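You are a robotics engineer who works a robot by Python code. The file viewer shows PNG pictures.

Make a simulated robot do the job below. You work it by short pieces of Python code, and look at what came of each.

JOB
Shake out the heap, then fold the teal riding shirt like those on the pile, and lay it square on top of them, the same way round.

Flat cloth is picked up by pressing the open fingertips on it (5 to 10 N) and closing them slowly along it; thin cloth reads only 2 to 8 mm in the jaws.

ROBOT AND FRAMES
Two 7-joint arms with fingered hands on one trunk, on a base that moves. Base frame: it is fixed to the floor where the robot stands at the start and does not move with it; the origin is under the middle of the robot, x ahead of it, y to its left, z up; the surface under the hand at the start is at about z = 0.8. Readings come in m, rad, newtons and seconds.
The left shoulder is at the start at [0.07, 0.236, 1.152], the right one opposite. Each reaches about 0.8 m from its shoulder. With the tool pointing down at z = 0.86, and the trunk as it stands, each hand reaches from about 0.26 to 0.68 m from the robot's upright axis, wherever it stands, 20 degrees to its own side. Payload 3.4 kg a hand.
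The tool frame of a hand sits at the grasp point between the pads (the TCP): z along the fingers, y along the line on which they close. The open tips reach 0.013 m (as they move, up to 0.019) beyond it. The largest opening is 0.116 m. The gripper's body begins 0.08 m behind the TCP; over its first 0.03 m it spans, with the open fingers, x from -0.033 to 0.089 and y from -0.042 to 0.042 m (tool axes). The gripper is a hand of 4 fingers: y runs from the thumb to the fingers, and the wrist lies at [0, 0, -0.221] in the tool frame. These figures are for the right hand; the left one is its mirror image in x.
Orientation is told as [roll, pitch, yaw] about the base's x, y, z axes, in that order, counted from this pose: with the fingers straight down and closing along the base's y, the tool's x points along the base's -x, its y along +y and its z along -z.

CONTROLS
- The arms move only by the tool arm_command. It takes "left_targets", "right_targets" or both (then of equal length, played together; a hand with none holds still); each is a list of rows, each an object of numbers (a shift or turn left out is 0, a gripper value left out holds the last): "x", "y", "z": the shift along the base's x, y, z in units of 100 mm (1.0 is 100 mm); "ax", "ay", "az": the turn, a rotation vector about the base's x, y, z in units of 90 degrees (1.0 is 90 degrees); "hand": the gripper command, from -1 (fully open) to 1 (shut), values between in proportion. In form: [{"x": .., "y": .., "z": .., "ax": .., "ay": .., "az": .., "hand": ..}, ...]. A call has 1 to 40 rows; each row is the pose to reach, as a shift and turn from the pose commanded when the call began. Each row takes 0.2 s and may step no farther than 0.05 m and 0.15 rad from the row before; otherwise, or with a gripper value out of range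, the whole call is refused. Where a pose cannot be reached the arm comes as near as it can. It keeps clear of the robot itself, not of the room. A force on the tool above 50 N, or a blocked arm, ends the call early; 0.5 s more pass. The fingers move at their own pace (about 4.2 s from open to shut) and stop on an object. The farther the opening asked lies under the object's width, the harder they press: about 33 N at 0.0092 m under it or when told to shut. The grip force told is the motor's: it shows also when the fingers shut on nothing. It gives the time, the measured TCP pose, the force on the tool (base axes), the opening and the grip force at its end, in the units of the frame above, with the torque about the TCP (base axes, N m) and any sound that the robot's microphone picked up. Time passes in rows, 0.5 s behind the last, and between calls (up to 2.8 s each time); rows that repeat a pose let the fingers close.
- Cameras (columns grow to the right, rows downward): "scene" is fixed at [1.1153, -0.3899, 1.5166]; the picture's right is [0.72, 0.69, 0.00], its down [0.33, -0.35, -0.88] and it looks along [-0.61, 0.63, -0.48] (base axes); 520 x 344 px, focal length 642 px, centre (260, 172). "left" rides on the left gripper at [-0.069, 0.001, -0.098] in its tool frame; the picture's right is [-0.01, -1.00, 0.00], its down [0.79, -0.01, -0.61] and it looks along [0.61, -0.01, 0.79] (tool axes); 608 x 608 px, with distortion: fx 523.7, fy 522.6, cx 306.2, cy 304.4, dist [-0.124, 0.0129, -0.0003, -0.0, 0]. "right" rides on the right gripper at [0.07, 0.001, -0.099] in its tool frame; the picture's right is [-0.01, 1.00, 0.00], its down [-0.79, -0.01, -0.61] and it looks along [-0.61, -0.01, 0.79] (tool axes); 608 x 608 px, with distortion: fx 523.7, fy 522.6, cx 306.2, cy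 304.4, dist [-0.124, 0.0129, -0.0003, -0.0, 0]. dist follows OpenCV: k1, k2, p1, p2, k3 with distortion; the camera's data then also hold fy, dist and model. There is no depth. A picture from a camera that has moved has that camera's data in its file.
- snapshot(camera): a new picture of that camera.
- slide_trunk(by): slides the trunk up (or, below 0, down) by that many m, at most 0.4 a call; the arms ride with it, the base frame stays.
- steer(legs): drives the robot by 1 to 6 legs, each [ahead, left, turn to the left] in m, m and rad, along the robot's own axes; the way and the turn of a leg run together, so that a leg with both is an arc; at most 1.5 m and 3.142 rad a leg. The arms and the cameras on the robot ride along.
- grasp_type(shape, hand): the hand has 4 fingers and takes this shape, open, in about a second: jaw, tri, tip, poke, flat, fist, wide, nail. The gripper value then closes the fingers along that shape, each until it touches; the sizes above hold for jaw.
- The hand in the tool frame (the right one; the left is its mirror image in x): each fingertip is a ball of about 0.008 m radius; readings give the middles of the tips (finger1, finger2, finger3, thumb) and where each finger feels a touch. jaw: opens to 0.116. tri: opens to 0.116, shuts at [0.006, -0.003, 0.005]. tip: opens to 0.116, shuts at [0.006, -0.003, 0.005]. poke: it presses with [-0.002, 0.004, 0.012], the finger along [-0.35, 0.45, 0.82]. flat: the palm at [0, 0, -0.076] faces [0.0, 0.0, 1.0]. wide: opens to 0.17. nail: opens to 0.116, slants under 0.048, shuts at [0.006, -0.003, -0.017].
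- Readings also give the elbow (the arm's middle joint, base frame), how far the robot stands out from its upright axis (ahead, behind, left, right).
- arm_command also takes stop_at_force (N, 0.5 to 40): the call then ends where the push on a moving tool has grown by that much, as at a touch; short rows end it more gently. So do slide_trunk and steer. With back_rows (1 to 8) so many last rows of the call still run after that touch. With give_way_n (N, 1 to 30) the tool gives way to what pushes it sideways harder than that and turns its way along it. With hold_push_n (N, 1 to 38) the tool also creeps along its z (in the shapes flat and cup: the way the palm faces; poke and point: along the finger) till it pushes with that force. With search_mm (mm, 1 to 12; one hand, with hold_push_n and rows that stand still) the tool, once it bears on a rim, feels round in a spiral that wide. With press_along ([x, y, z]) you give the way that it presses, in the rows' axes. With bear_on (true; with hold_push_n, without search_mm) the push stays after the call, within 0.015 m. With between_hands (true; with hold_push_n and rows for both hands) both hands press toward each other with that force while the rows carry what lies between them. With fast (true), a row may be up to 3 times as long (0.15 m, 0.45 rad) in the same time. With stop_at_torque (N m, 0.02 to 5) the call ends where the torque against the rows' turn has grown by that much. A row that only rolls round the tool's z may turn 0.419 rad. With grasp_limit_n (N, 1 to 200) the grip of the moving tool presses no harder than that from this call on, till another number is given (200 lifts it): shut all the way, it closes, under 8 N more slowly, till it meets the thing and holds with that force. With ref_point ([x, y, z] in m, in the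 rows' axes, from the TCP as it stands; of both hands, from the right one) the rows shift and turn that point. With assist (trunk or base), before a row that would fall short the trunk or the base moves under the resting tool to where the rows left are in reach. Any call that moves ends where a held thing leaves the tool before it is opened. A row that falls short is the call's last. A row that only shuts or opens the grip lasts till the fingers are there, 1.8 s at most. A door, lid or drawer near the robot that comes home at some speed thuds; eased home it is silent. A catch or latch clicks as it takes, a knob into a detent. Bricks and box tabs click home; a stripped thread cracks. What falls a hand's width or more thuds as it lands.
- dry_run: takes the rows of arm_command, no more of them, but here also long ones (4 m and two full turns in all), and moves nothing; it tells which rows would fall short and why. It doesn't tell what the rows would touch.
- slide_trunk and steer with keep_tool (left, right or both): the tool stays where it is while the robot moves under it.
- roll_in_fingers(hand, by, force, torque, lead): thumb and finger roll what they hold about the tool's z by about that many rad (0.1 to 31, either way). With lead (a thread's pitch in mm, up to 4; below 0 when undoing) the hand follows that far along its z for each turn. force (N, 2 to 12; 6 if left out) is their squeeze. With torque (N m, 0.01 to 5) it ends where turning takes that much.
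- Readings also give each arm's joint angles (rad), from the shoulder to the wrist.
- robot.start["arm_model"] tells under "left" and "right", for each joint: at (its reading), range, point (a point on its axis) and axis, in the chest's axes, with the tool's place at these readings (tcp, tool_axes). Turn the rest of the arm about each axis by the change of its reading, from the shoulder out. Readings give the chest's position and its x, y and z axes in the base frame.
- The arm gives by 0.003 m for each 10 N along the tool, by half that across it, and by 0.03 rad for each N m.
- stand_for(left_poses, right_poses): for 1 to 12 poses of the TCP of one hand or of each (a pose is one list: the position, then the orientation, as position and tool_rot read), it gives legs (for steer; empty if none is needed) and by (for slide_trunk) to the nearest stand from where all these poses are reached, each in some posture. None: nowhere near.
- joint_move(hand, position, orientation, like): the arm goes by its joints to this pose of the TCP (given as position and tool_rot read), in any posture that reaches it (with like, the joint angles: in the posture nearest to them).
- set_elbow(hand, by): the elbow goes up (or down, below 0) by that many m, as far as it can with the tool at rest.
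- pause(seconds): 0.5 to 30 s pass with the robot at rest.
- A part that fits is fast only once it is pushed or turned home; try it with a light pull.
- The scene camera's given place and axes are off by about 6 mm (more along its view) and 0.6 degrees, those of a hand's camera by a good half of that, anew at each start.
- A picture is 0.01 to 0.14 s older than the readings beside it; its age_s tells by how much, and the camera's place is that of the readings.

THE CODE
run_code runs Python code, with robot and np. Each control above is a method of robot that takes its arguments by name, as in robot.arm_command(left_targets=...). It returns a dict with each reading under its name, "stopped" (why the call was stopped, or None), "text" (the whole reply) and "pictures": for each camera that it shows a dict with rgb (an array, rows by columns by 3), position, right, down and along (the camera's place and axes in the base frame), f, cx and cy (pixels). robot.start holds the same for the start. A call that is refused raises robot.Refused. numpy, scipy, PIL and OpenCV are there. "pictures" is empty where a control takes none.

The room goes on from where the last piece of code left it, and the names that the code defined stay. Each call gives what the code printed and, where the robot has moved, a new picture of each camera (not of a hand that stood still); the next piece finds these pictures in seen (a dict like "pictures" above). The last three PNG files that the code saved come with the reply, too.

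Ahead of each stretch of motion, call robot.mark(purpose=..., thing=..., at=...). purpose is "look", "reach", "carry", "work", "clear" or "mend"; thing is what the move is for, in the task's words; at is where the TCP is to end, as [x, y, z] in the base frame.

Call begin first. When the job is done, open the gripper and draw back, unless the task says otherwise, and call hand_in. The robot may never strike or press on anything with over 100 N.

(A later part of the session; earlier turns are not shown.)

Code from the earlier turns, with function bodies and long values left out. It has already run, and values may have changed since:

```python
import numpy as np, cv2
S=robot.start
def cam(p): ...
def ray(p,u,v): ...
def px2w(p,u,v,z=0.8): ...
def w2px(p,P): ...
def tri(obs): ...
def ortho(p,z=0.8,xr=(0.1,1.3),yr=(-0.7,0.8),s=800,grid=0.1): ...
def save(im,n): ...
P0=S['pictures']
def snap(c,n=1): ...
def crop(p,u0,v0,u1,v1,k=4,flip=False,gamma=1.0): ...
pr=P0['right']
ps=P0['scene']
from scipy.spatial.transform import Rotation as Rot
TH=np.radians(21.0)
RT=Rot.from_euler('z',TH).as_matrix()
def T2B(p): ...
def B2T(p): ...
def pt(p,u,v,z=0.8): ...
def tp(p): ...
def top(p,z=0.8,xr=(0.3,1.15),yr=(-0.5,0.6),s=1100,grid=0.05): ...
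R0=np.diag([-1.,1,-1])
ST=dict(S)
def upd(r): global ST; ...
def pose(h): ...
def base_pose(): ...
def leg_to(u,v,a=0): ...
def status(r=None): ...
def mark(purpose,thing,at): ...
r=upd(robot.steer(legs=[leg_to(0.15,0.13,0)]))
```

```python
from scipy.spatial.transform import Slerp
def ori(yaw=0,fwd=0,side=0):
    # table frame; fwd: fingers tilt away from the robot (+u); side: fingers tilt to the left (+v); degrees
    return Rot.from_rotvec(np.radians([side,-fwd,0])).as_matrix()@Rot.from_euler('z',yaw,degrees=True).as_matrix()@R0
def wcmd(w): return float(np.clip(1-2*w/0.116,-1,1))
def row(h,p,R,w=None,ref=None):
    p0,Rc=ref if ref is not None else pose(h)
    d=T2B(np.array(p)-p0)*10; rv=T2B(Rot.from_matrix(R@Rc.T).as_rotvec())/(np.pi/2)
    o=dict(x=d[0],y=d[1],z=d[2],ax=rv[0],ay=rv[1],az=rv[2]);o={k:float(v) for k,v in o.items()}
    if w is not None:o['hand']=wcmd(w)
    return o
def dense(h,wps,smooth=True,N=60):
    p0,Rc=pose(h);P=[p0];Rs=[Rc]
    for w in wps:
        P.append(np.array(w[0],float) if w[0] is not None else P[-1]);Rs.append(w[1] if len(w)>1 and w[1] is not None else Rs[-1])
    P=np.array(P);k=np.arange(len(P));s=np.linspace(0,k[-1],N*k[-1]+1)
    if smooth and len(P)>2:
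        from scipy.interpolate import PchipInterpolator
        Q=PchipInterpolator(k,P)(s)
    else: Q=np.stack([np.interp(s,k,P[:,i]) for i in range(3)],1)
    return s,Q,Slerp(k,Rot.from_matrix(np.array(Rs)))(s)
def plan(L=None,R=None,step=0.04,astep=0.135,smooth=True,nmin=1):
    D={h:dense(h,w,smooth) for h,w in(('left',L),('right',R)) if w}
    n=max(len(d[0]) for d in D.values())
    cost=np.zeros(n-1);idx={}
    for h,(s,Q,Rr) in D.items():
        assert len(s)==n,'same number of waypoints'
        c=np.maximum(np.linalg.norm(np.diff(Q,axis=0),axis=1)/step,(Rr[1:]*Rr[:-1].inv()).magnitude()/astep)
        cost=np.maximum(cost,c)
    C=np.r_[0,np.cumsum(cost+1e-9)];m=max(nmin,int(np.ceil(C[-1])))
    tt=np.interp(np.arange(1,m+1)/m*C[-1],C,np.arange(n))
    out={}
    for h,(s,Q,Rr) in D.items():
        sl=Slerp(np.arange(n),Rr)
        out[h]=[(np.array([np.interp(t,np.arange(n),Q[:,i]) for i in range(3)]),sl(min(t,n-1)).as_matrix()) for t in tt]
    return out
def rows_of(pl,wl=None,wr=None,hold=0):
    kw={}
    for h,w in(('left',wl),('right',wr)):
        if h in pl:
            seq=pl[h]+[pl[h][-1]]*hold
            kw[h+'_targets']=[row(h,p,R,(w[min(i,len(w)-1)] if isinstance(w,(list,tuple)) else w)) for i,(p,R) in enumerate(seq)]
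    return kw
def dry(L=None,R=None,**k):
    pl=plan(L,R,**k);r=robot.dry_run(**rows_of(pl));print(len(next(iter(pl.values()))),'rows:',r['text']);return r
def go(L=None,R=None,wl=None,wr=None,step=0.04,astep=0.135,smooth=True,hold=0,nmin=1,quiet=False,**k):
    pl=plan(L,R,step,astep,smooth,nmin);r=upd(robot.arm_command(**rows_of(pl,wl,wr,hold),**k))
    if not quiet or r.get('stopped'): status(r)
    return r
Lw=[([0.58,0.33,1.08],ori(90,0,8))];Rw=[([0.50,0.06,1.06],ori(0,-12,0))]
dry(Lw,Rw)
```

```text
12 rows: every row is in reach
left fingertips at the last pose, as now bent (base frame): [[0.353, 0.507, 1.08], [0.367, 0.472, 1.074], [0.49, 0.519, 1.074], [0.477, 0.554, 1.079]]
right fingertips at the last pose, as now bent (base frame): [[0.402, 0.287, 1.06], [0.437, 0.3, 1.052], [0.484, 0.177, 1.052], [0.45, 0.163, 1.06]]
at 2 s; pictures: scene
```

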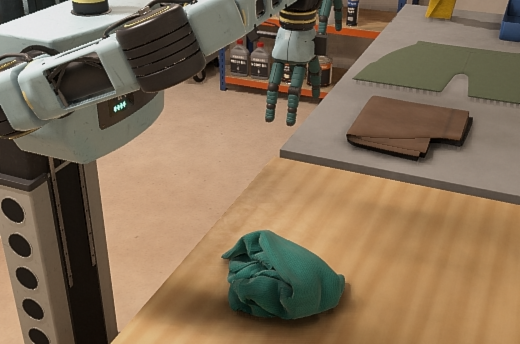

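```python
mark('reach','the heap (teal riding shirt)',[0.50,0.06,1.06])
r=go(Lw,Rw)
pl_=snap('left',3);pr_=snap('right',3)
save(crop(pl_,0,0,608,608,2,gamma=0.8),'a.png');save(crop(pr_,0,0,608,608,2),'b.png')
```

```text
t 5.9 base [0.149 0.121 0.013] chest z 1.1512
left [0.5776 0.3276 1.0817] z [-0.    0.14 -0.99] y [-1. -0.  0.] F [-1.2  0.3 -0.5] w 0.1158 gf 0.1 q [-0.51, 2.56, 0.77, 1.86, -0.88, 1.45, 0.83]
right [0.4982 0.0573 1.0612] z [-0.2   0.   -0.98] y [-0.  1.  0.] F [-0.3  0.4  0.5] w 0.1158 gf 0.1 q [1.87, 0.58, -1.48, 1.92, 2.1, -1.75, -0.16]
at 6 s; pictures: scene, right, left, a.png, b.png
```

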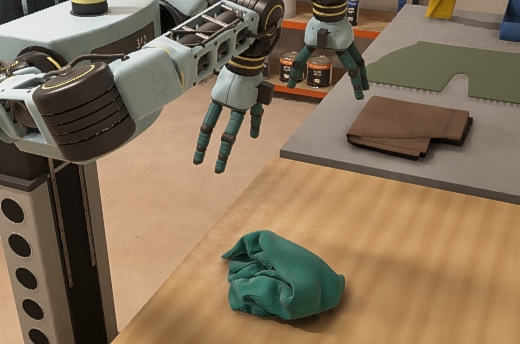

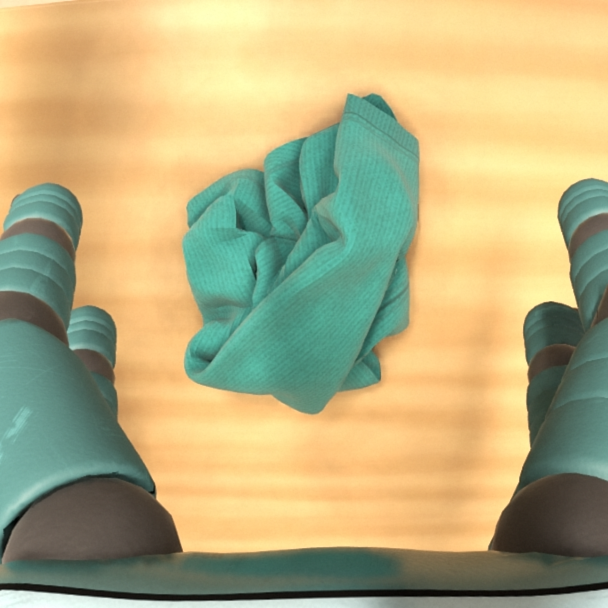

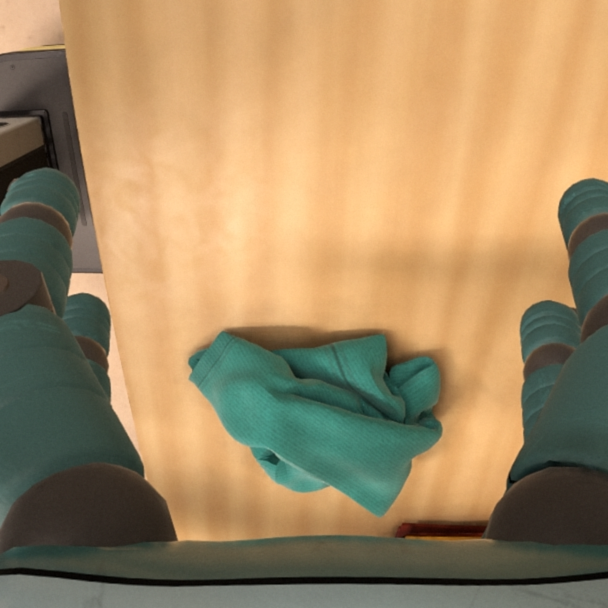

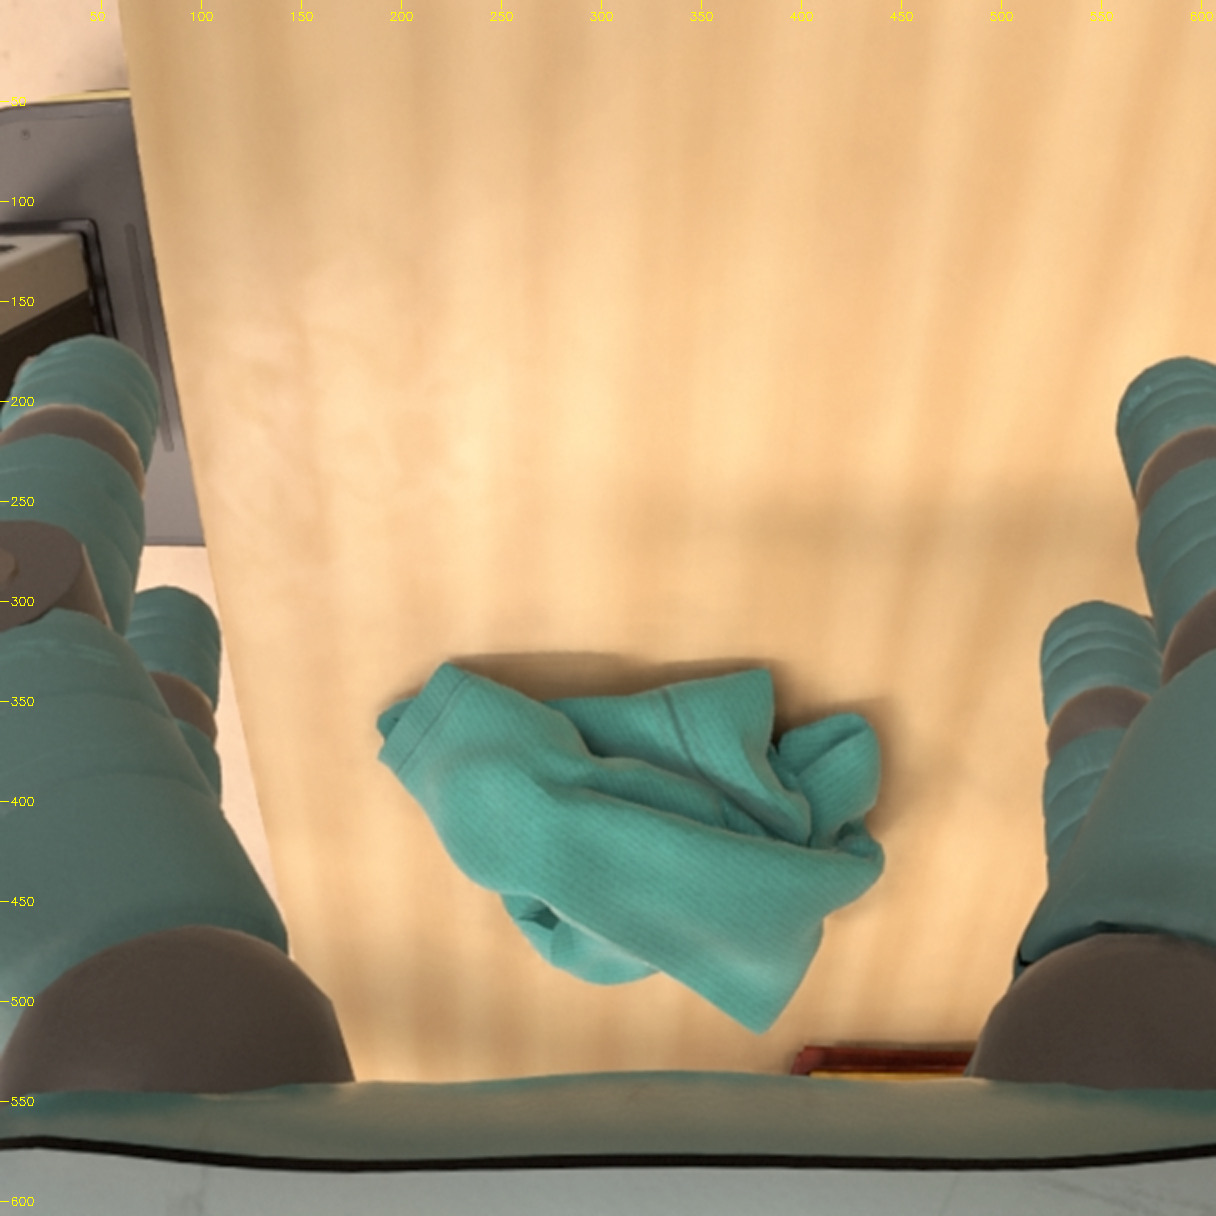

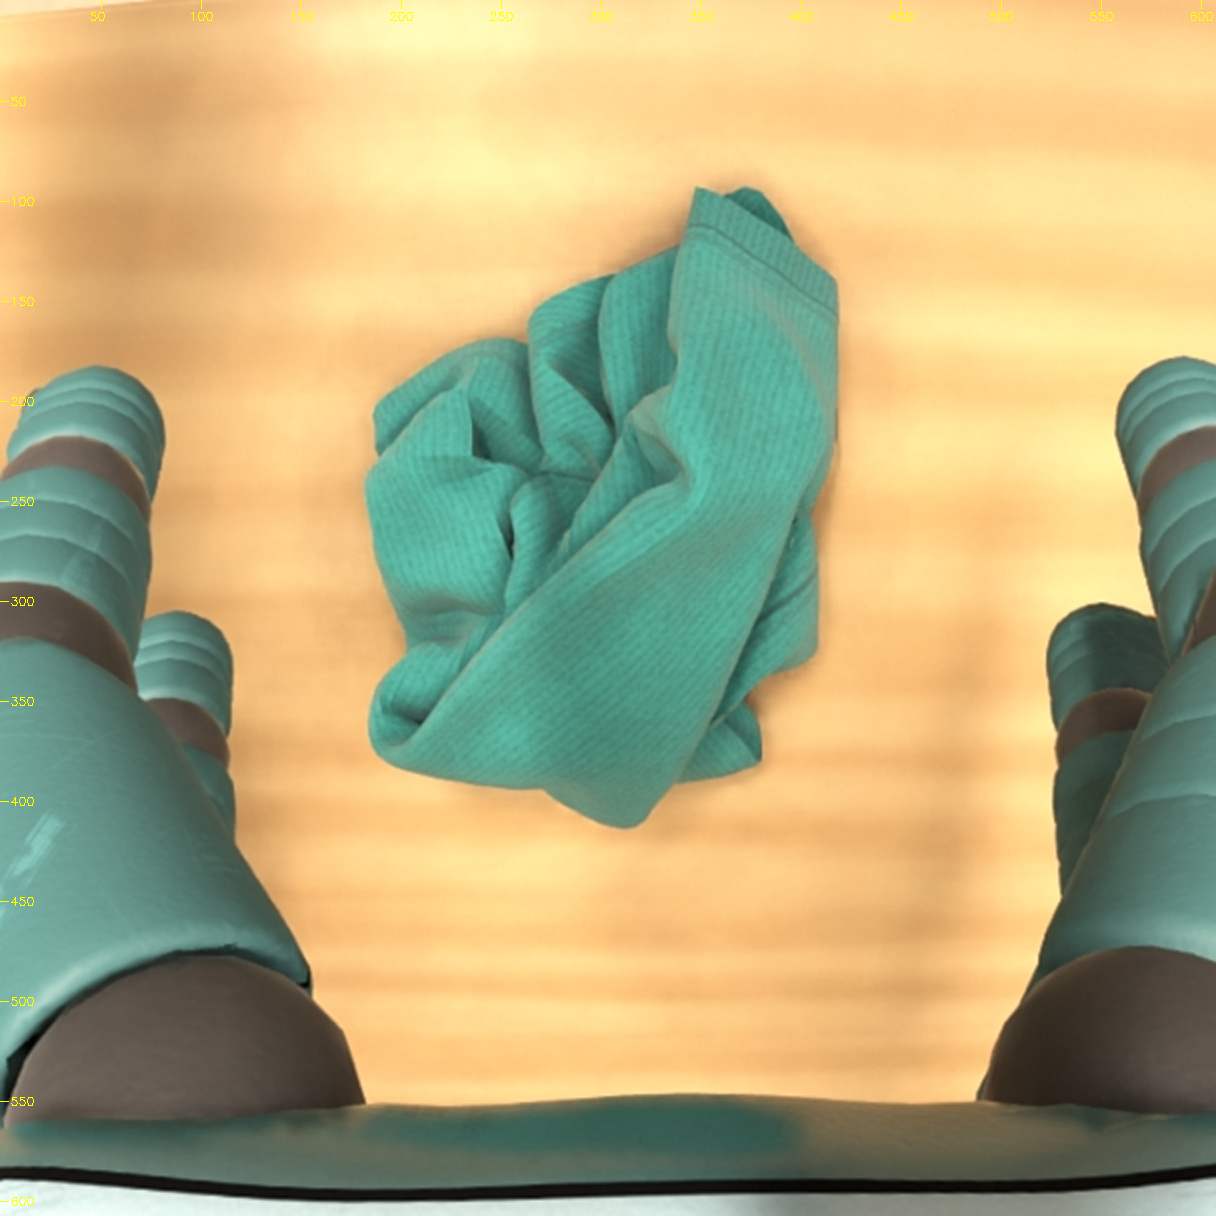

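```python
def enh(im,cl=2.5):
    lab=cv2.cvtColor(np.ascontiguousarray(im),cv2.COLOR_RGB2LAB);lab[...,0]=cv2.createCLAHE(cl,(6,6)).apply(lab[...,0]);return cv2.cvtColor(lab,cv2.COLOR_LAB2RGB)
save(enh(crop(pr_,170,80,430,425,4)),'a.png');save(enh(crop(pl_,175,315,455,525,5)),'b.png')
def triT(o):
    X,e=tri(o);return np.round(B2T(X),4),np.round(e,4)
print('cuff a',triT([(pr_,347,93),(pl_,189,377),(ps,221,256)]))
print('cuff b',triT([(pr_,417,140),(pl_,222,330)]))
print('corner',triT([(pr_,408,328),(pl_,384,335)]))
print('tip',triT([(pr_,313,413),(pl_,440,425),(ps,342,275)]))
print('fold',triT([(pr_,188,372),(pl_,381,515)]))
```

```text
cuff a (array([0.4699, 0.0885, 0.8094]), array([0.0038, 0.0059, 0.0053]))
cuff b (array([0.5039, 0.1355, 0.7935]), array([0.0018, 0.0018]))
corner (array([0.6481, 0.1381, 0.8032]), array([0.0004, 0.0004]))
tip (array([0.698 , 0.0683, 0.8487]), array([0.0069, 0.0047, 0.0051]))
fold (array([ 0.6527, -0.0278,  0.8609]), array([0.0016, 0.0016]))
at 6 s; pictures: a.png, b.png
```

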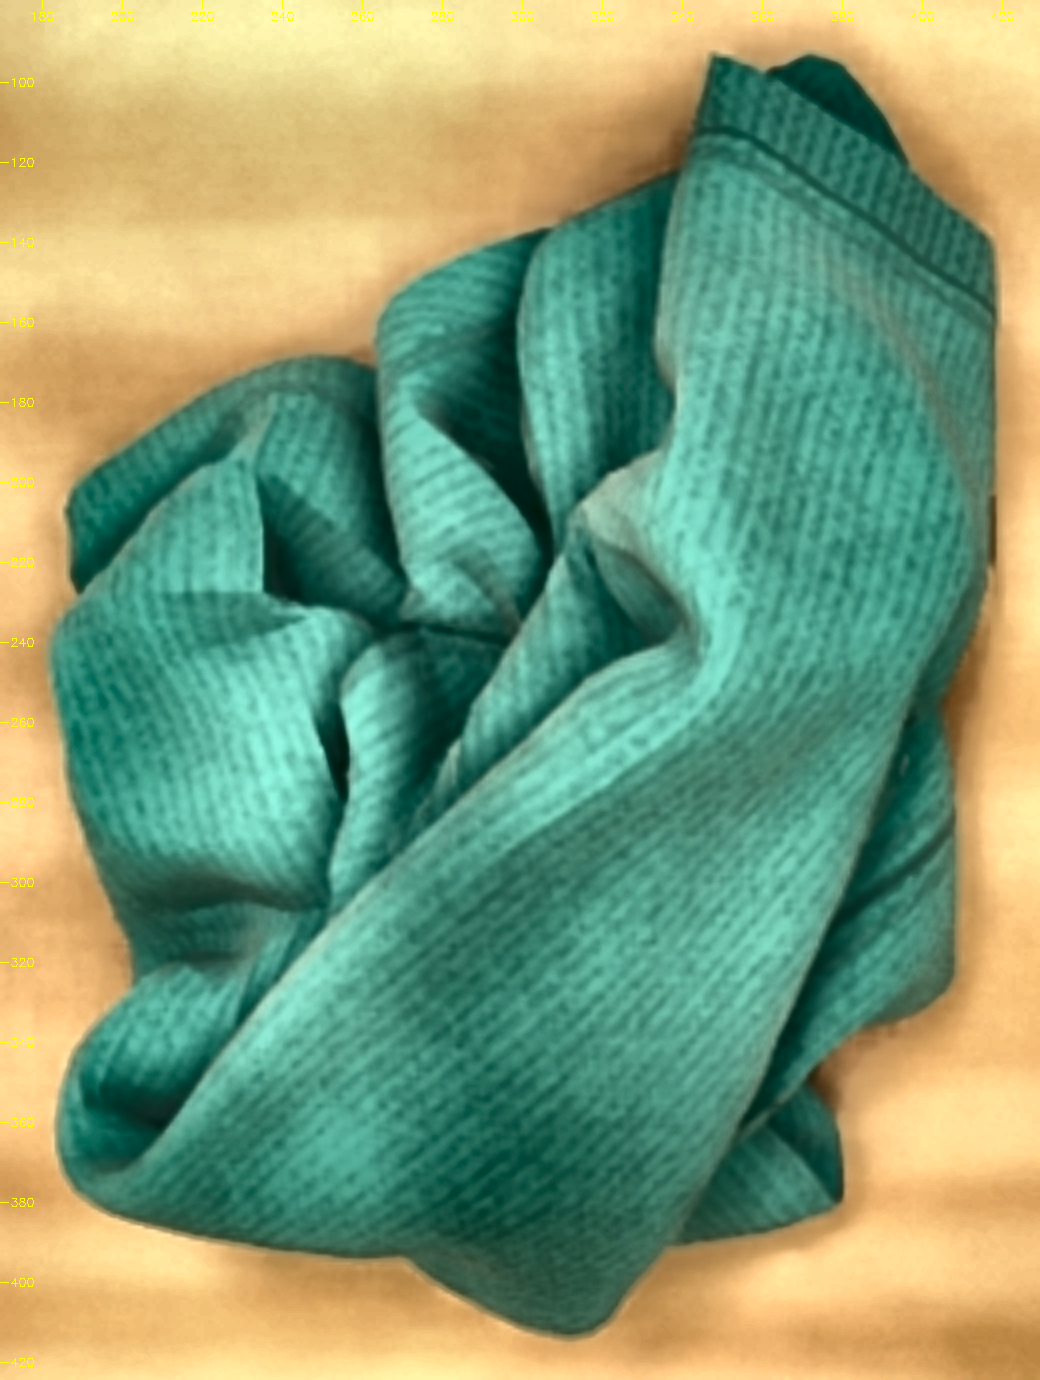

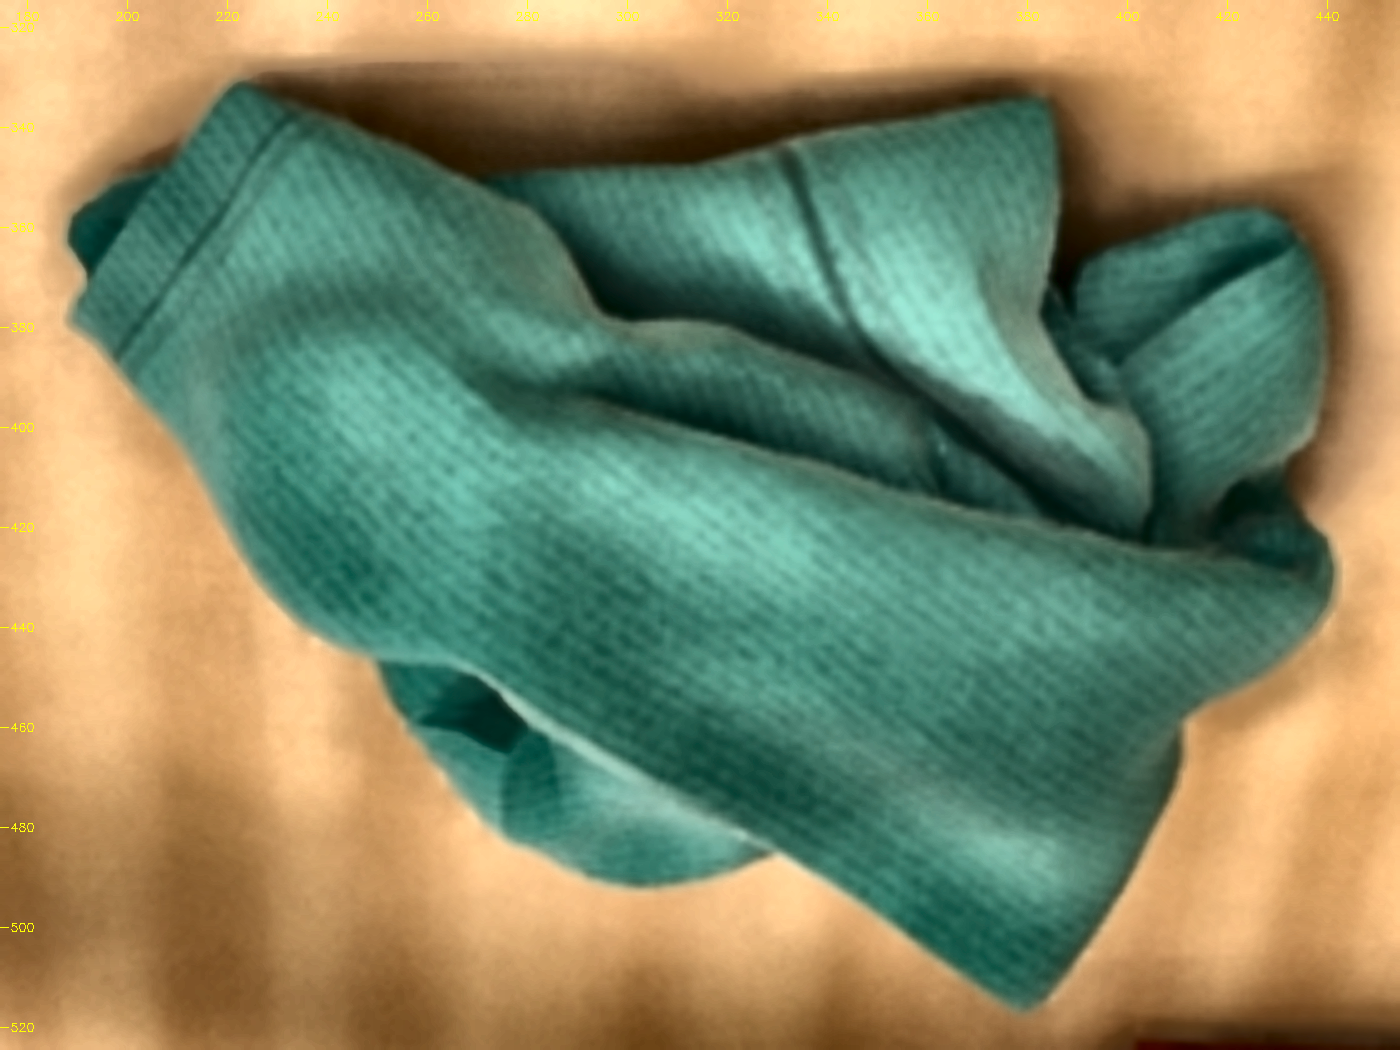

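```python
for q in [(187,205),(215,183),(245,170),(228,190)]: print(np.round(pt(pr_,*q,0.81),3))
G=np.array([0.530,0.0,0.0])
mark('reach','collar of the teal riding shirt',[0.53,0.0,0.82])
r=go(R=[([0.525,0.005,0.96],ori(-35,-3)),([0.53,0.0,0.885],ori(-50))],wr=0.06)
print(ST['right_fingertips'])
```

```text
[ 0.544 -0.027  0.81 ]
[ 0.528 -0.006  0.81 ]
[0.52  0.016 0.81 ]
[0.534 0.003 0.81 ]
t 7.8 base [0.149 0.121 0.013] chest z 1.1513
left [0.5775 0.3272 1.0818] z [-0.    0.14 -0.99] y [-1. -0.  0.] F [-1.1 -0.  -0.7] w 0.1158 gf 0.0 q [-0.51, 2.56, 0.77, 1.86, -0.88, 1.45, 0.83]
right [ 5.293e-01 -6.000e-04  8.847e-01] z [-0.01  0.   -1.  ] y [ 0.77  0.64 -0.  ] F [0.1 0.3 0.3] w 0.0602 gf 0.1 q [1.68, 0.81, -1.84, 2.15, 1.54, -1.37, 0.65]
[[0.0191, 0.0379, 0.0048], [-0.0188, 0.038, 0.0048], [-0.0193, -0.0366, 0.0044], [0.0192, -0.0385, 0.0056]]
at 8 s; pictures: scene, right
```

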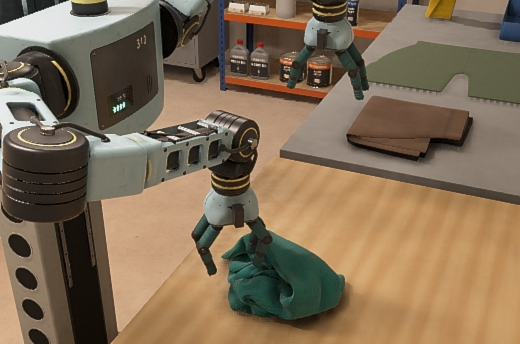

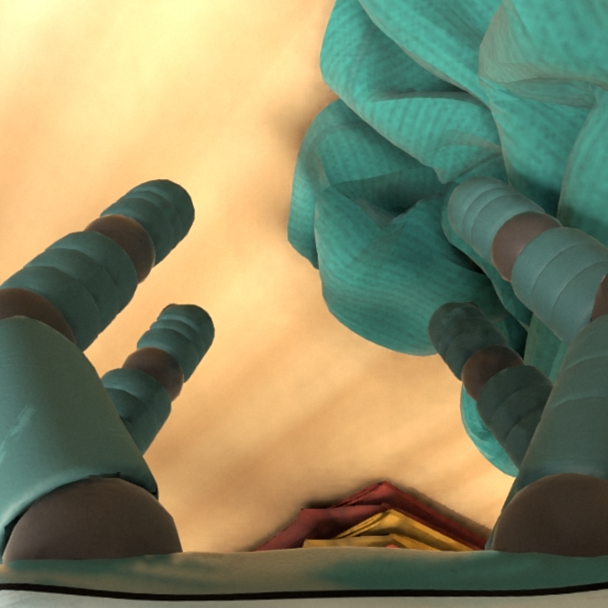

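```python
p2=snap('right',3)
save(enh(crop(p2,270,0,608,380,3)),'a.png')
print(triT([(pr_,187,205),(p2,288,238)]))
print(triT([(pr_,233,196),(p2,326,186)]))
```

```text
(array([ 0.5427, -0.0268,  0.8114]), array([0.0007, 0.0007]))
(array([0.5263, 0.0124, 0.8547]), array([0.0007, 0.0007]))
at 8 s; pictures: a.png
```

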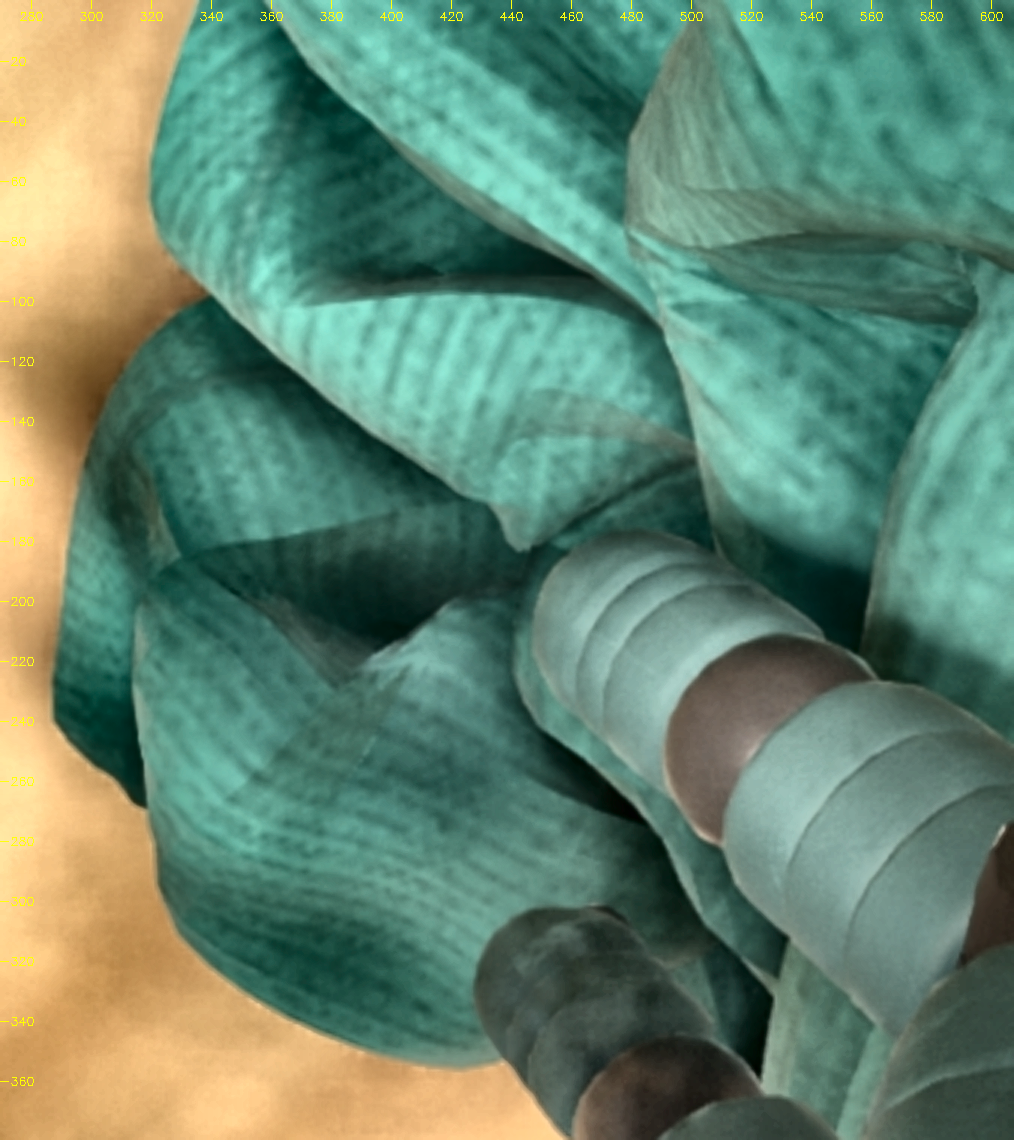

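```python
mark('reach','collar of the teal riding shirt',[0.526,-0.005,0.815])
r=go(R=[([0.526,-0.005,0.808],ori(-50))],step=0.02,stop_at_force=6)
print(r['text'])
```

```text
STOPPED: stopped in row 4 (right hand): the force on the tool changed by as much as was asked; the commanded pose now lies on the row's line, as far along as the tool got
t 11.4 base [0.149 0.121 0.013] chest z 1.151
left [0.5782 0.3271 1.0816] z [-0.    0.14 -0.99] y [-1. -0.  0.] F [-0.3  0.   0. ] w 0.1158 gf 0.0 q [-0.52, 2.56, 0.77, 1.85, -0.88, 1.45, 0.83]
right [ 0.5274 -0.0038  0.8191] z [ 0.    0.01 -1.  ] y [0.77 0.64 0.01] F [-0.4  0.4  3.2] w 0.0598 gf 0.0 q [1.57, 0.78, -1.94, 2.11, 1.37, -1.25, 0.67]
time_s: 11.4
left_position: [0.4226, 0.5126, 1.0816]
left_tool_rot: [0.002, -0.143, 1.941]
left_force: [-0.3, -0.1, 0.0]
left_moment: [0.0, -0.06, -0.01]
left_grip_width: 0.1158
left_grip_force: 0.0
left_shape: jaw
left_fingertips: [[-0.0192, 0.066, 0.0058], [0.0184, 0.0662, 0.0047], [0.0197, -0.0666, 0.0046], [-0.0191, -0.0659, 0.0049]]
left_joint angles: [-0.515, 2.559, 0.771, 1.854, -0.881, 1.454, 0.829]
left_elbow: [0.151, 0.592, 1.349]
right_position: [0.4937, 0.1854, 0.8191]
right_tool_rot: [0.007, 0.002, -0.506]
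right_force: [-0.5, 0.2, 3.2]
right_moment: [0.11, -0.09, 0.0]
right_grip_width: 0.0598
right_grip_force: 0.0
right_shape: jaw
right_fingertips: [[0.0191, 0.0379, 0.0048], [-0.0188, 0.038, 0.0048], [-0.0193, -0.0366, 0.0044], [0.0192, -0.0385, 0.0056]]
right_joint angles: [1.567, 0.784, -1.936, 2.11, 1.368, -1.251, 0.674]
right_elbow: [0.51, -0.105, 1.14]
right joints allow a turn about the tool's z of: [2.269, -3.665]
trunk travel left (down, up): [-0.658, 0.282]
robot x, y, heading: [0.0956, 0.1666, 0.38]
stands out: [0.5, 0.26, 0.44, 0.48]
chest position: [0.0989, 0.1735, 1.151]
chest axes: [[0.9297, 0.3683, -0.0027], [-0.3683, 0.9297, -0.0001], [0.0024, 0.0011, 1.0]]
stopped in row 4 (right hand): the force on the tool changed by as much as was asked; the commanded pose now lies on the row's line, as far along as the tool got
at 11 s; pictures: scene, right
```

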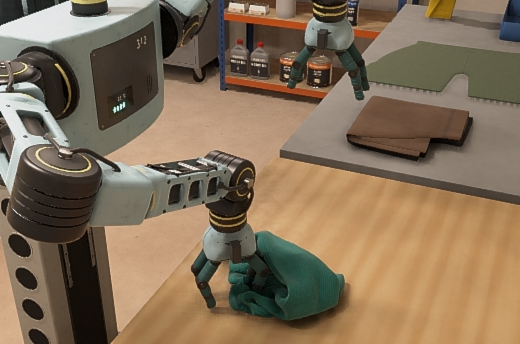

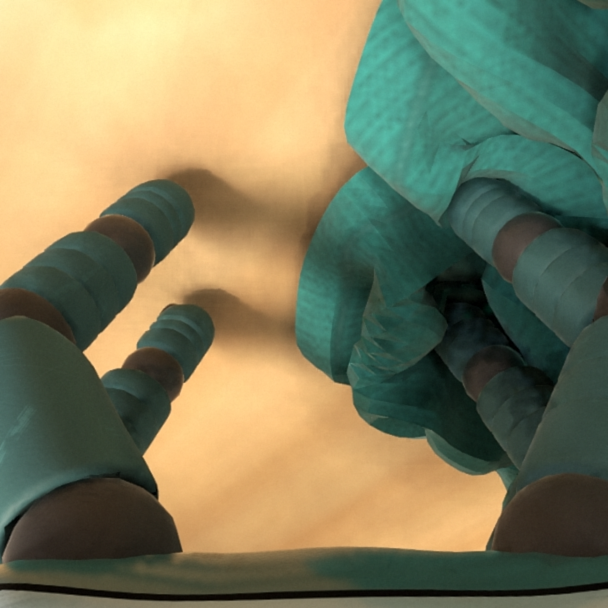

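```python
def close(hs,push=6,n=None,w0=None,**k):
    if isinstance(hs,str): hs=[hs]
    w0=w0 or max(ST[h+'_grip_width'] for h in hs)
    n=n or int(np.ceil(w0/0.0055))
    kw={h+'_targets':[{'hand':wcmd(max(0,ST[h+'_grip_width']*(1-(i+1)/n)))} for i in range(n)]+[{'hand':1.0}] for h in hs}
    if push: kw['hold_push_n']=push
    r=upd(robot.arm_command(**kw,**k));status(r);return r
mark('work','pinch the collar of the teal riding shirt',[0.527,-0.004,0.816])
r=close('right');print(r['text'])
```

```text
t 15.4 base [0.149 0.121 0.013] chest z 1.1512
left [0.5775 0.3272 1.0821] z [-0.    0.14 -0.99] y [-1. -0.  0.] F [-0.4  0.  -0.2] w 0.1158 gf 0.1 q [-0.52, 2.56, 0.77, 1.85, -0.88, 1.45, 0.83]
right [ 0.5269 -0.0033  0.8159] z [ 0.  0. -1.] y [0.77 0.64 0.  ] F [ 0.2 -0.3  5.9] w 0.0125 gf 32.8 q [1.56, 0.78, -1.94, 2.1, 1.36, -1.25, 0.67]
time_s: 15.4
left_position: [0.4219, 0.5124, 1.0821]
left_tool_rot: [0.002, -0.143, 1.941]
left_force: [-0.4, -0.1, -0.2]
left_mean force: [-0.34, -0.14, -0.26]
left_moment: [0.01, -0.06, -0.01]
left_grip_width: 0.1158
left_grip_force: 0.1
left_shape: jaw
left_fingertips: [[-0.0192, 0.066, 0.0058], [0.0184, 0.0662, 0.0047], [0.0197, -0.0666, 0.0046], [-0.0191, -0.0659, 0.0049]]
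left_joint angles: [-0.515, 2.559, 0.771, 1.854, -0.881, 1.454, 0.831]
left_elbow: [0.151, 0.592, 1.349]
right_position: [0.4931, 0.1858, 0.8159]
right_tool_rot: [0.003, -0.002, -0.506]
right_force: [0.3, -0.2, 5.9]
right_mean force: [0.35, 0.64, 4.7]
right_moment: [0.09, -0.08, 0.01]
right_grip_width: 0.0125
right_grip_force: 32.8
right_shape: jaw
right_fingertips: [[0.0192, 0.0066, 0.0006], [-0.018, 0.0074, 0.0033], [-0.0191, -0.0086, 0.0029], [0.0183, -0.0089, 0.0021]]
right_joint angles: [1.559, 0.775, -1.939, 2.101, 1.361, -1.251, 0.674]
right_elbow: [0.51, -0.103, 1.138]
right joints allow a turn about the tool's z of: [2.269, -3.665]
trunk travel left (down, up): [-0.658, 0.282]
robot x, y, heading: [0.0956, 0.1666, 0.38]
stands out: [0.5, 0.26, 0.44, 0.48]
chest position: [0.0982, 0.1733, 1.1512]
chest axes: [[0.9297, 0.3683, -0.002], [-0.3683, 0.9297, -0.0002], [0.0018, 0.0009, 1.0]]
at 16 s; pictures: scene, right
```

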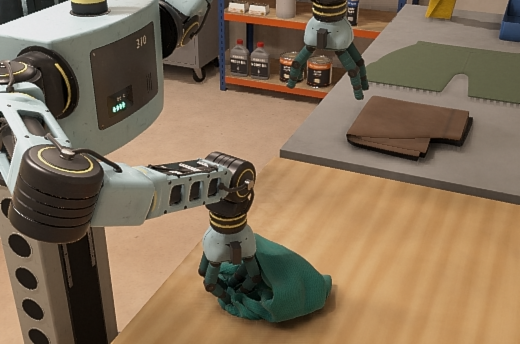

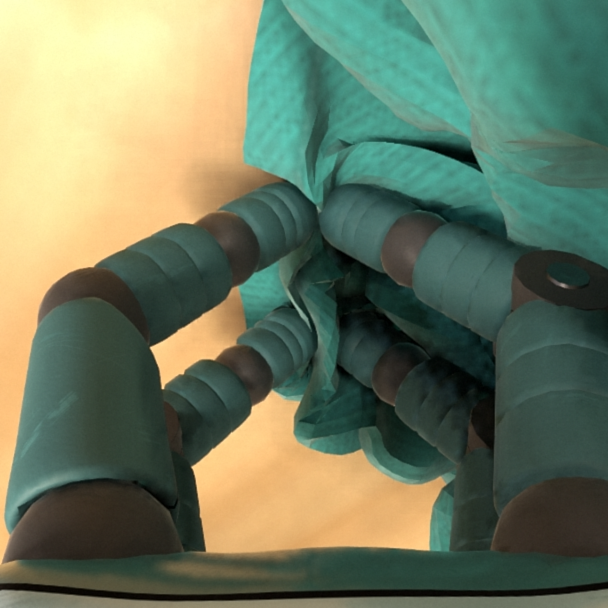

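```python
Rw=[([0.55,0.03,1.05],ori(-45,10)),([0.60,0.08,1.28],ori(-25,40)),([0.63,0.10,1.47],ori(0,70))]
dry(R=Rw)
```

```text
18 rows: every row is in reach
right fingertips at the last pose, as now bent (base frame): [[0.545, 0.323, 1.45], [0.558, 0.329, 1.486], [0.564, 0.314, 1.486], [0.551, 0.309, 1.45]]
at 16 s; pictures: scene
```

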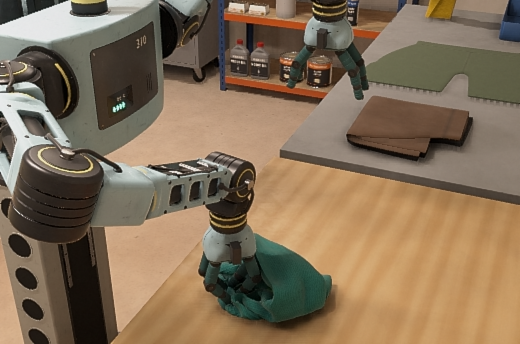

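```python
mark('work','lift and shake out the heap',[0.63,0.10,1.47])
r=go(R=Rw)
```

```text
t 19.7 base [0.149 0.121 0.013] chest z 1.1511
left [0.5779 0.3274 1.0818] z [-0.    0.14 -0.99] y [-1. -0.  0.] F [ 0.4 -0.  -0.7] w 0.1158 gf 0.1 q [-0.52, 2.56, 0.77, 1.85, -0.88, 1.45, 0.83]
right [0.6301 0.0993 1.4694] z [ 0.94  0.   -0.34] y [-0.  1. -0.] F [ 0.3 -5.7 -1.2] w 0.0122 gf 33.0 q [2.56, 0.27, -1.41, 1.35, 1.32, -1.63, -0.51]
at 20 s; pictures: scene, right
```

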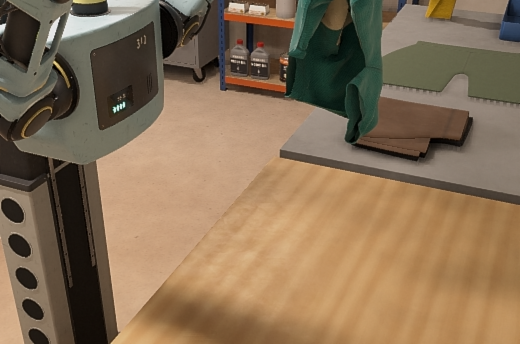

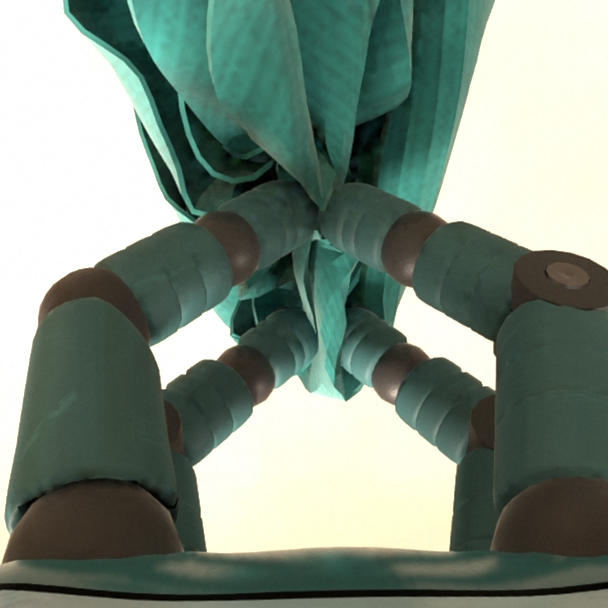

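```python
p=snap('scene',4)
save(crop(p,240,0,440,170,6,gamma=0.6),'a.png')
r=robot.snapshot(camera='left');print(r['text'])
c,d=ray(p,352,143);c=B2T(c);d=B2T(d);print(c,d)
for v in (0.05,0.1,0.15): print(c+d*(v-c[1])/d[1])
```

```text
taken
[ 0.90149459 -0.76369078  1.5166    ] [-0.21244005  0.8729419  -0.4391374 ]
[0.70347395 0.05       1.10726914]
[0.6913059  0.1        1.08211642]
[0.67913785 0.15       1.05696369]
at 22 s; pictures: a.png
```

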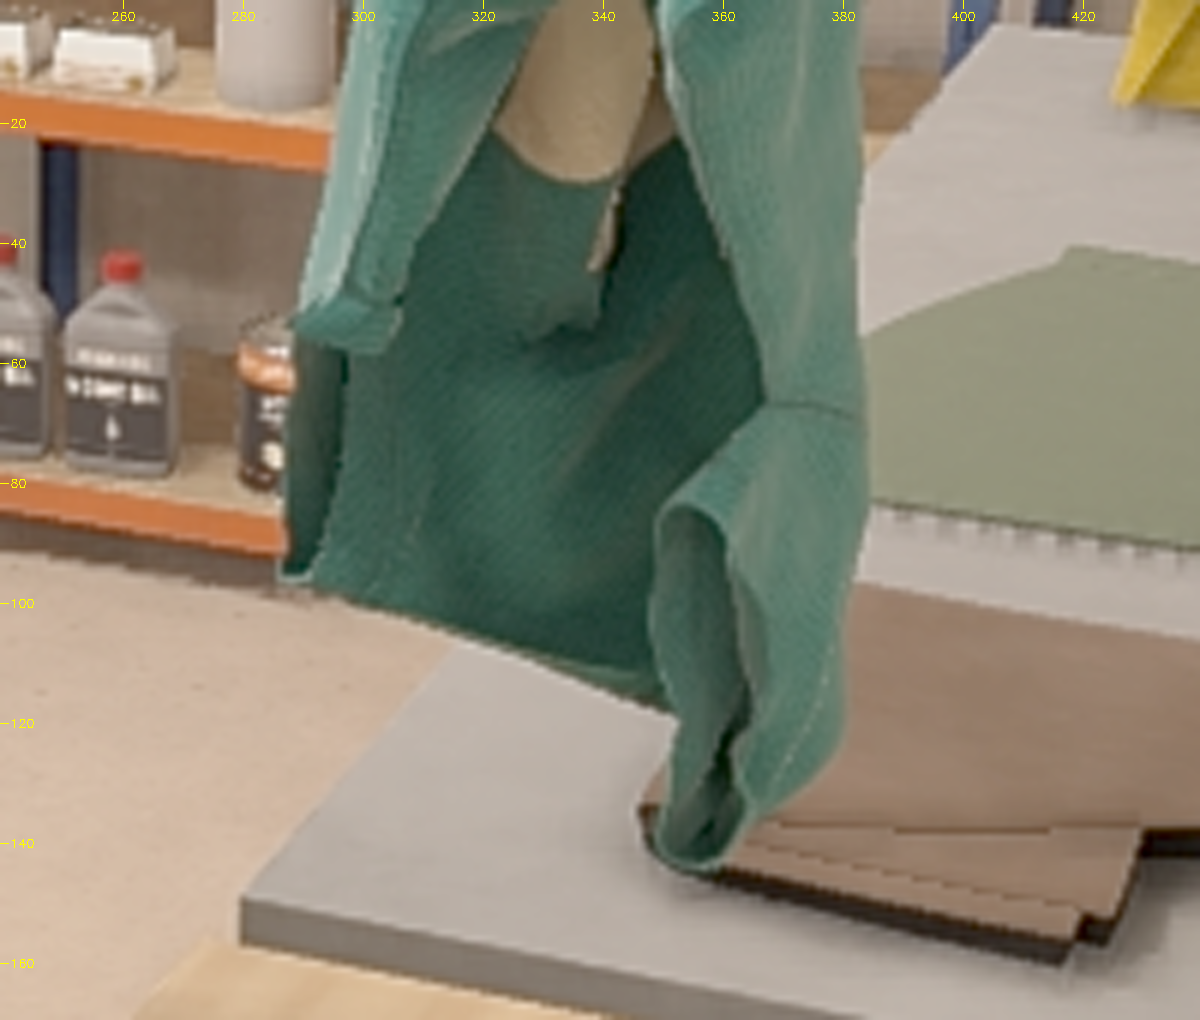

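```python
def ori2(h,az,tilt,roll=0):
    # camera side trailing; fingers tilt from straight down toward azimuth az (deg from +u) by tilt; roll about tool z
    yaw=az+(180 if h=='left' else 0)
    a=np.radians(az)
    return Rot.from_rotvec(np.radians(tilt)*np.array([np.sin(a),-np.cos(a),0])).as_matrix()@Rot.from_euler('z',yaw+roll,degrees=True).as_matrix()@R0
Lw=[([0.47,0.39,1.26],ori2('left',-62,50))]
print(np.round(Lw[0][1],2));dry(L=Lw)
```

```text
[[ 0.3  -0.88  0.36]
 [-0.57 -0.47 -0.68]
 [ 0.77  0.   -0.64]]
9 rows: every row is in reach
left fingertips at the last pose, as now bent (base frame): [[0.249, 0.488, 1.242], [0.268, 0.472, 1.271], [0.354, 0.571, 1.271], [0.336, 0.587, 1.242]]
at 22 s; pictures: scene
```

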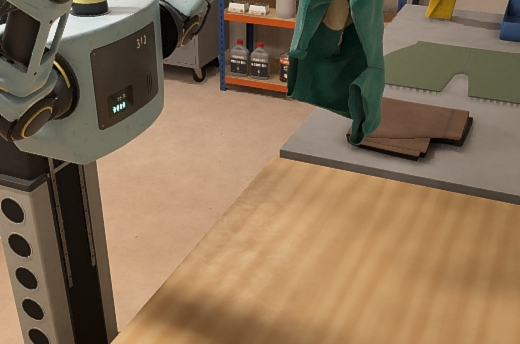

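```python
mark('reach','hem corner of the teal riding shirt',[0.47,0.39,1.26])
r=go(L=Lw)
pl1=snap('left',3);ps1=snap('scene',3)
save(enh(crop(pl1,100,0,520,560,2.4,gamma=0.8),1.5)[::-1,::-1],'a.png')
```

```text
t 25.1 base [0.149 0.121 0.013] chest z 1.1508
left [0.4697 0.39   1.2602] z [ 0.36 -0.67 -0.65] y [-0.88 -0.47 -0.  ] F [-1.9  2.5 -0.2] w 0.1158 gf 0.1 q [0.08, 1.52, 0.91, 2.04, -0.73, 1.61, 1.33]
right [0.6305 0.1001 1.4687] z [ 0.94  0.   -0.34] y [-0.  1. -0.] F [ 0.  -5.8 -0.9] w 0.0122 gf 32.9 q [2.56, 0.27, -1.41, 1.35, 1.32, -1.62, -0.51]
at 25 s; pictures: scene, left, a.png
```

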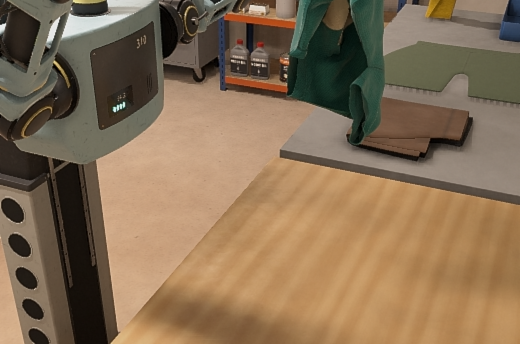

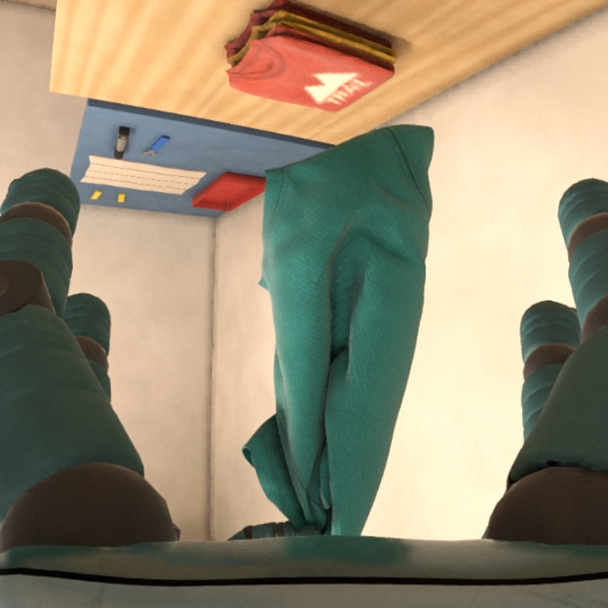

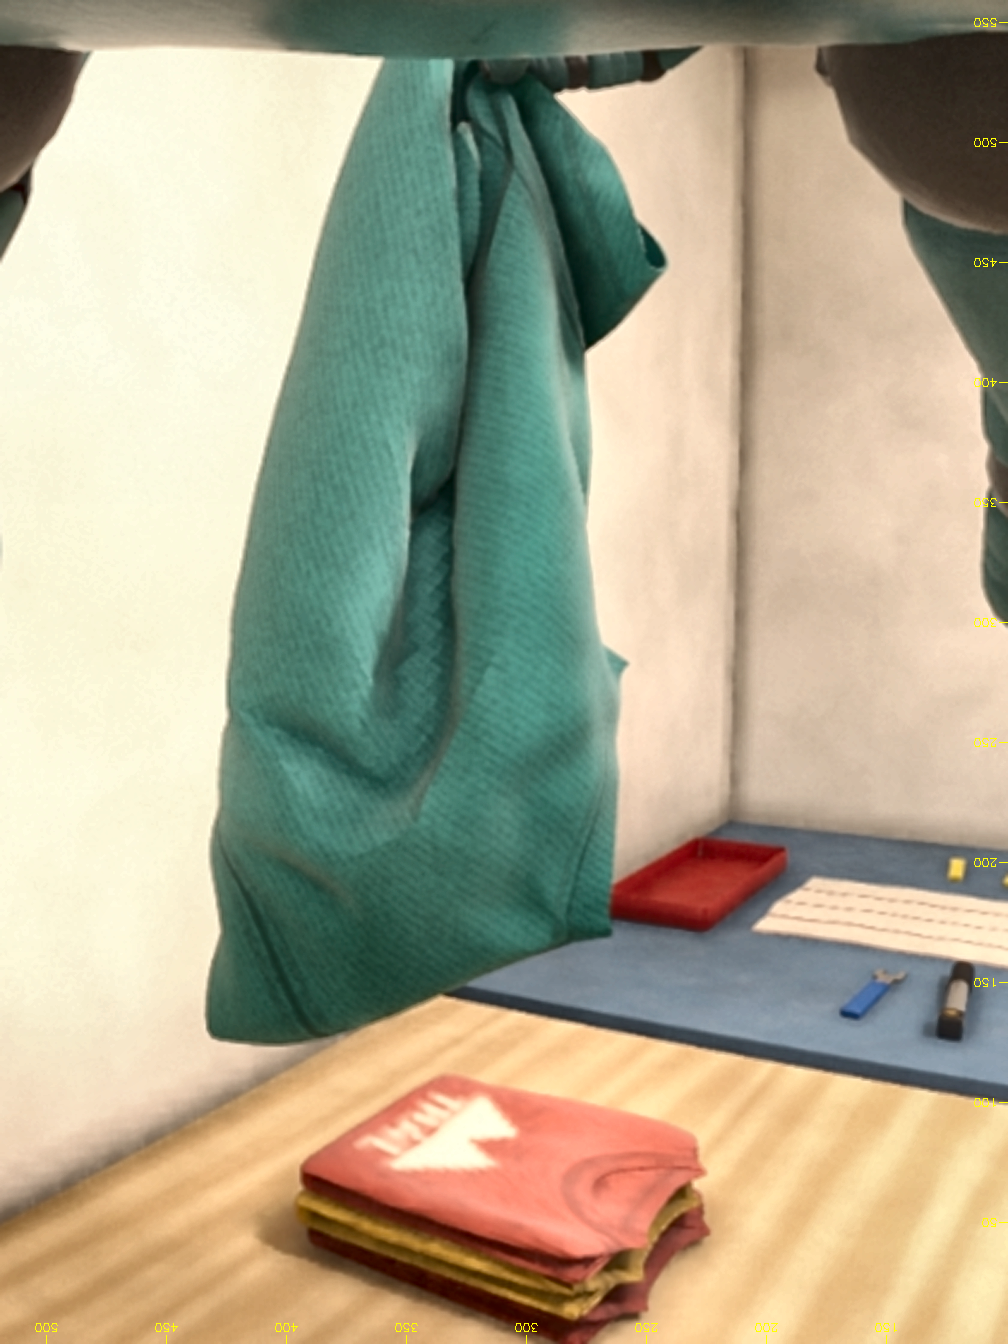

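```python
def epi(pa,ua,va,pb,dists):
    c,d=ray(pa,ua,va);return [(round(t,3),np.round(B2T(c+d*t),3).tolist(),np.round(w2px(pb,c+d*t),1).tolist()) for t in dists]
print('A',triT([(pl1,265,170),(ps1,287,95)]))
print('B',triT([(pl1,259,283),(ps1,289,53)]))
print('armpit',triT([(pl1,388,125),(ps1,352,119)]))
for e in epi(pl1,265,170,ps1,[0.35,0.4,0.45,0.5]):print(e)
for e in epi(pl1,388,125,ps1,[0.4,0.45,0.5,0.55]):print(e)
for e in epi(pl1,330,150,ps1,[0.4,0.45,0.5,0.55]):print(e)
for e in epi(pl1,262,250,ps1,[0.35,0.4,0.45,0.5]):print(e)
save(enh(crop(ps1,270,0,400,150,8,gamma=0.6),2),'a.png');save(enh(crop(pl1,240,110,450,320,5,gamma=0.7),2),'b.png')
```

```text
A (array([0.5811, 0.1111, 1.1392]), array([0.001, 0.001]))
B (array([0.6026, 0.0548, 1.2268]), array([0.0002, 0.0002]))
armpit (array([0.6751, 0.1542, 1.0968]), array([0.0001, 0.0001]))
(0.35, [0.548, 0.189, 1.166], [285.8, 60.3])
(0.4, [0.567, 0.146, 1.151], [287.2, 79.2])
(0.45, [0.586, 0.102, 1.136], [288.6, 99.4])
(0.5, [0.605, 0.058, 1.121], [290.2, 121.0])
(0.4, [0.639, 0.201, 1.12], [339.6, 91.7])
(0.45, [0.667, 0.164, 1.102], [349.3, 113.1])
(0.5, [0.696, 0.127, 1.083], [359.5, 135.8])
(0.55, [0.724, 0.09, 1.064], [370.4, 159.9])
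(0.4, [0.608, 0.172, 1.136], [316.2, 85.7])
(0.45, [0.632, 0.132, 1.12], [322.3, 106.7])
(0.5, [0.656, 0.091, 1.103], [328.8, 129.0])
(0.55, [0.68, 0.051, 1.086], [335.8, 152.9])
(0.35, [0.552, 0.178, 1.217], [286.1, 32.1])
(0.4, [0.571, 0.133, 1.209], [287.6, 46.4])
(0.45, [0.591, 0.088, 1.202], [289.2, 61.9])
(0.5, [0.611, 0.042, 1.194], [290.9, 78.8])
at 25 s; pictures: a.png, b.png
```

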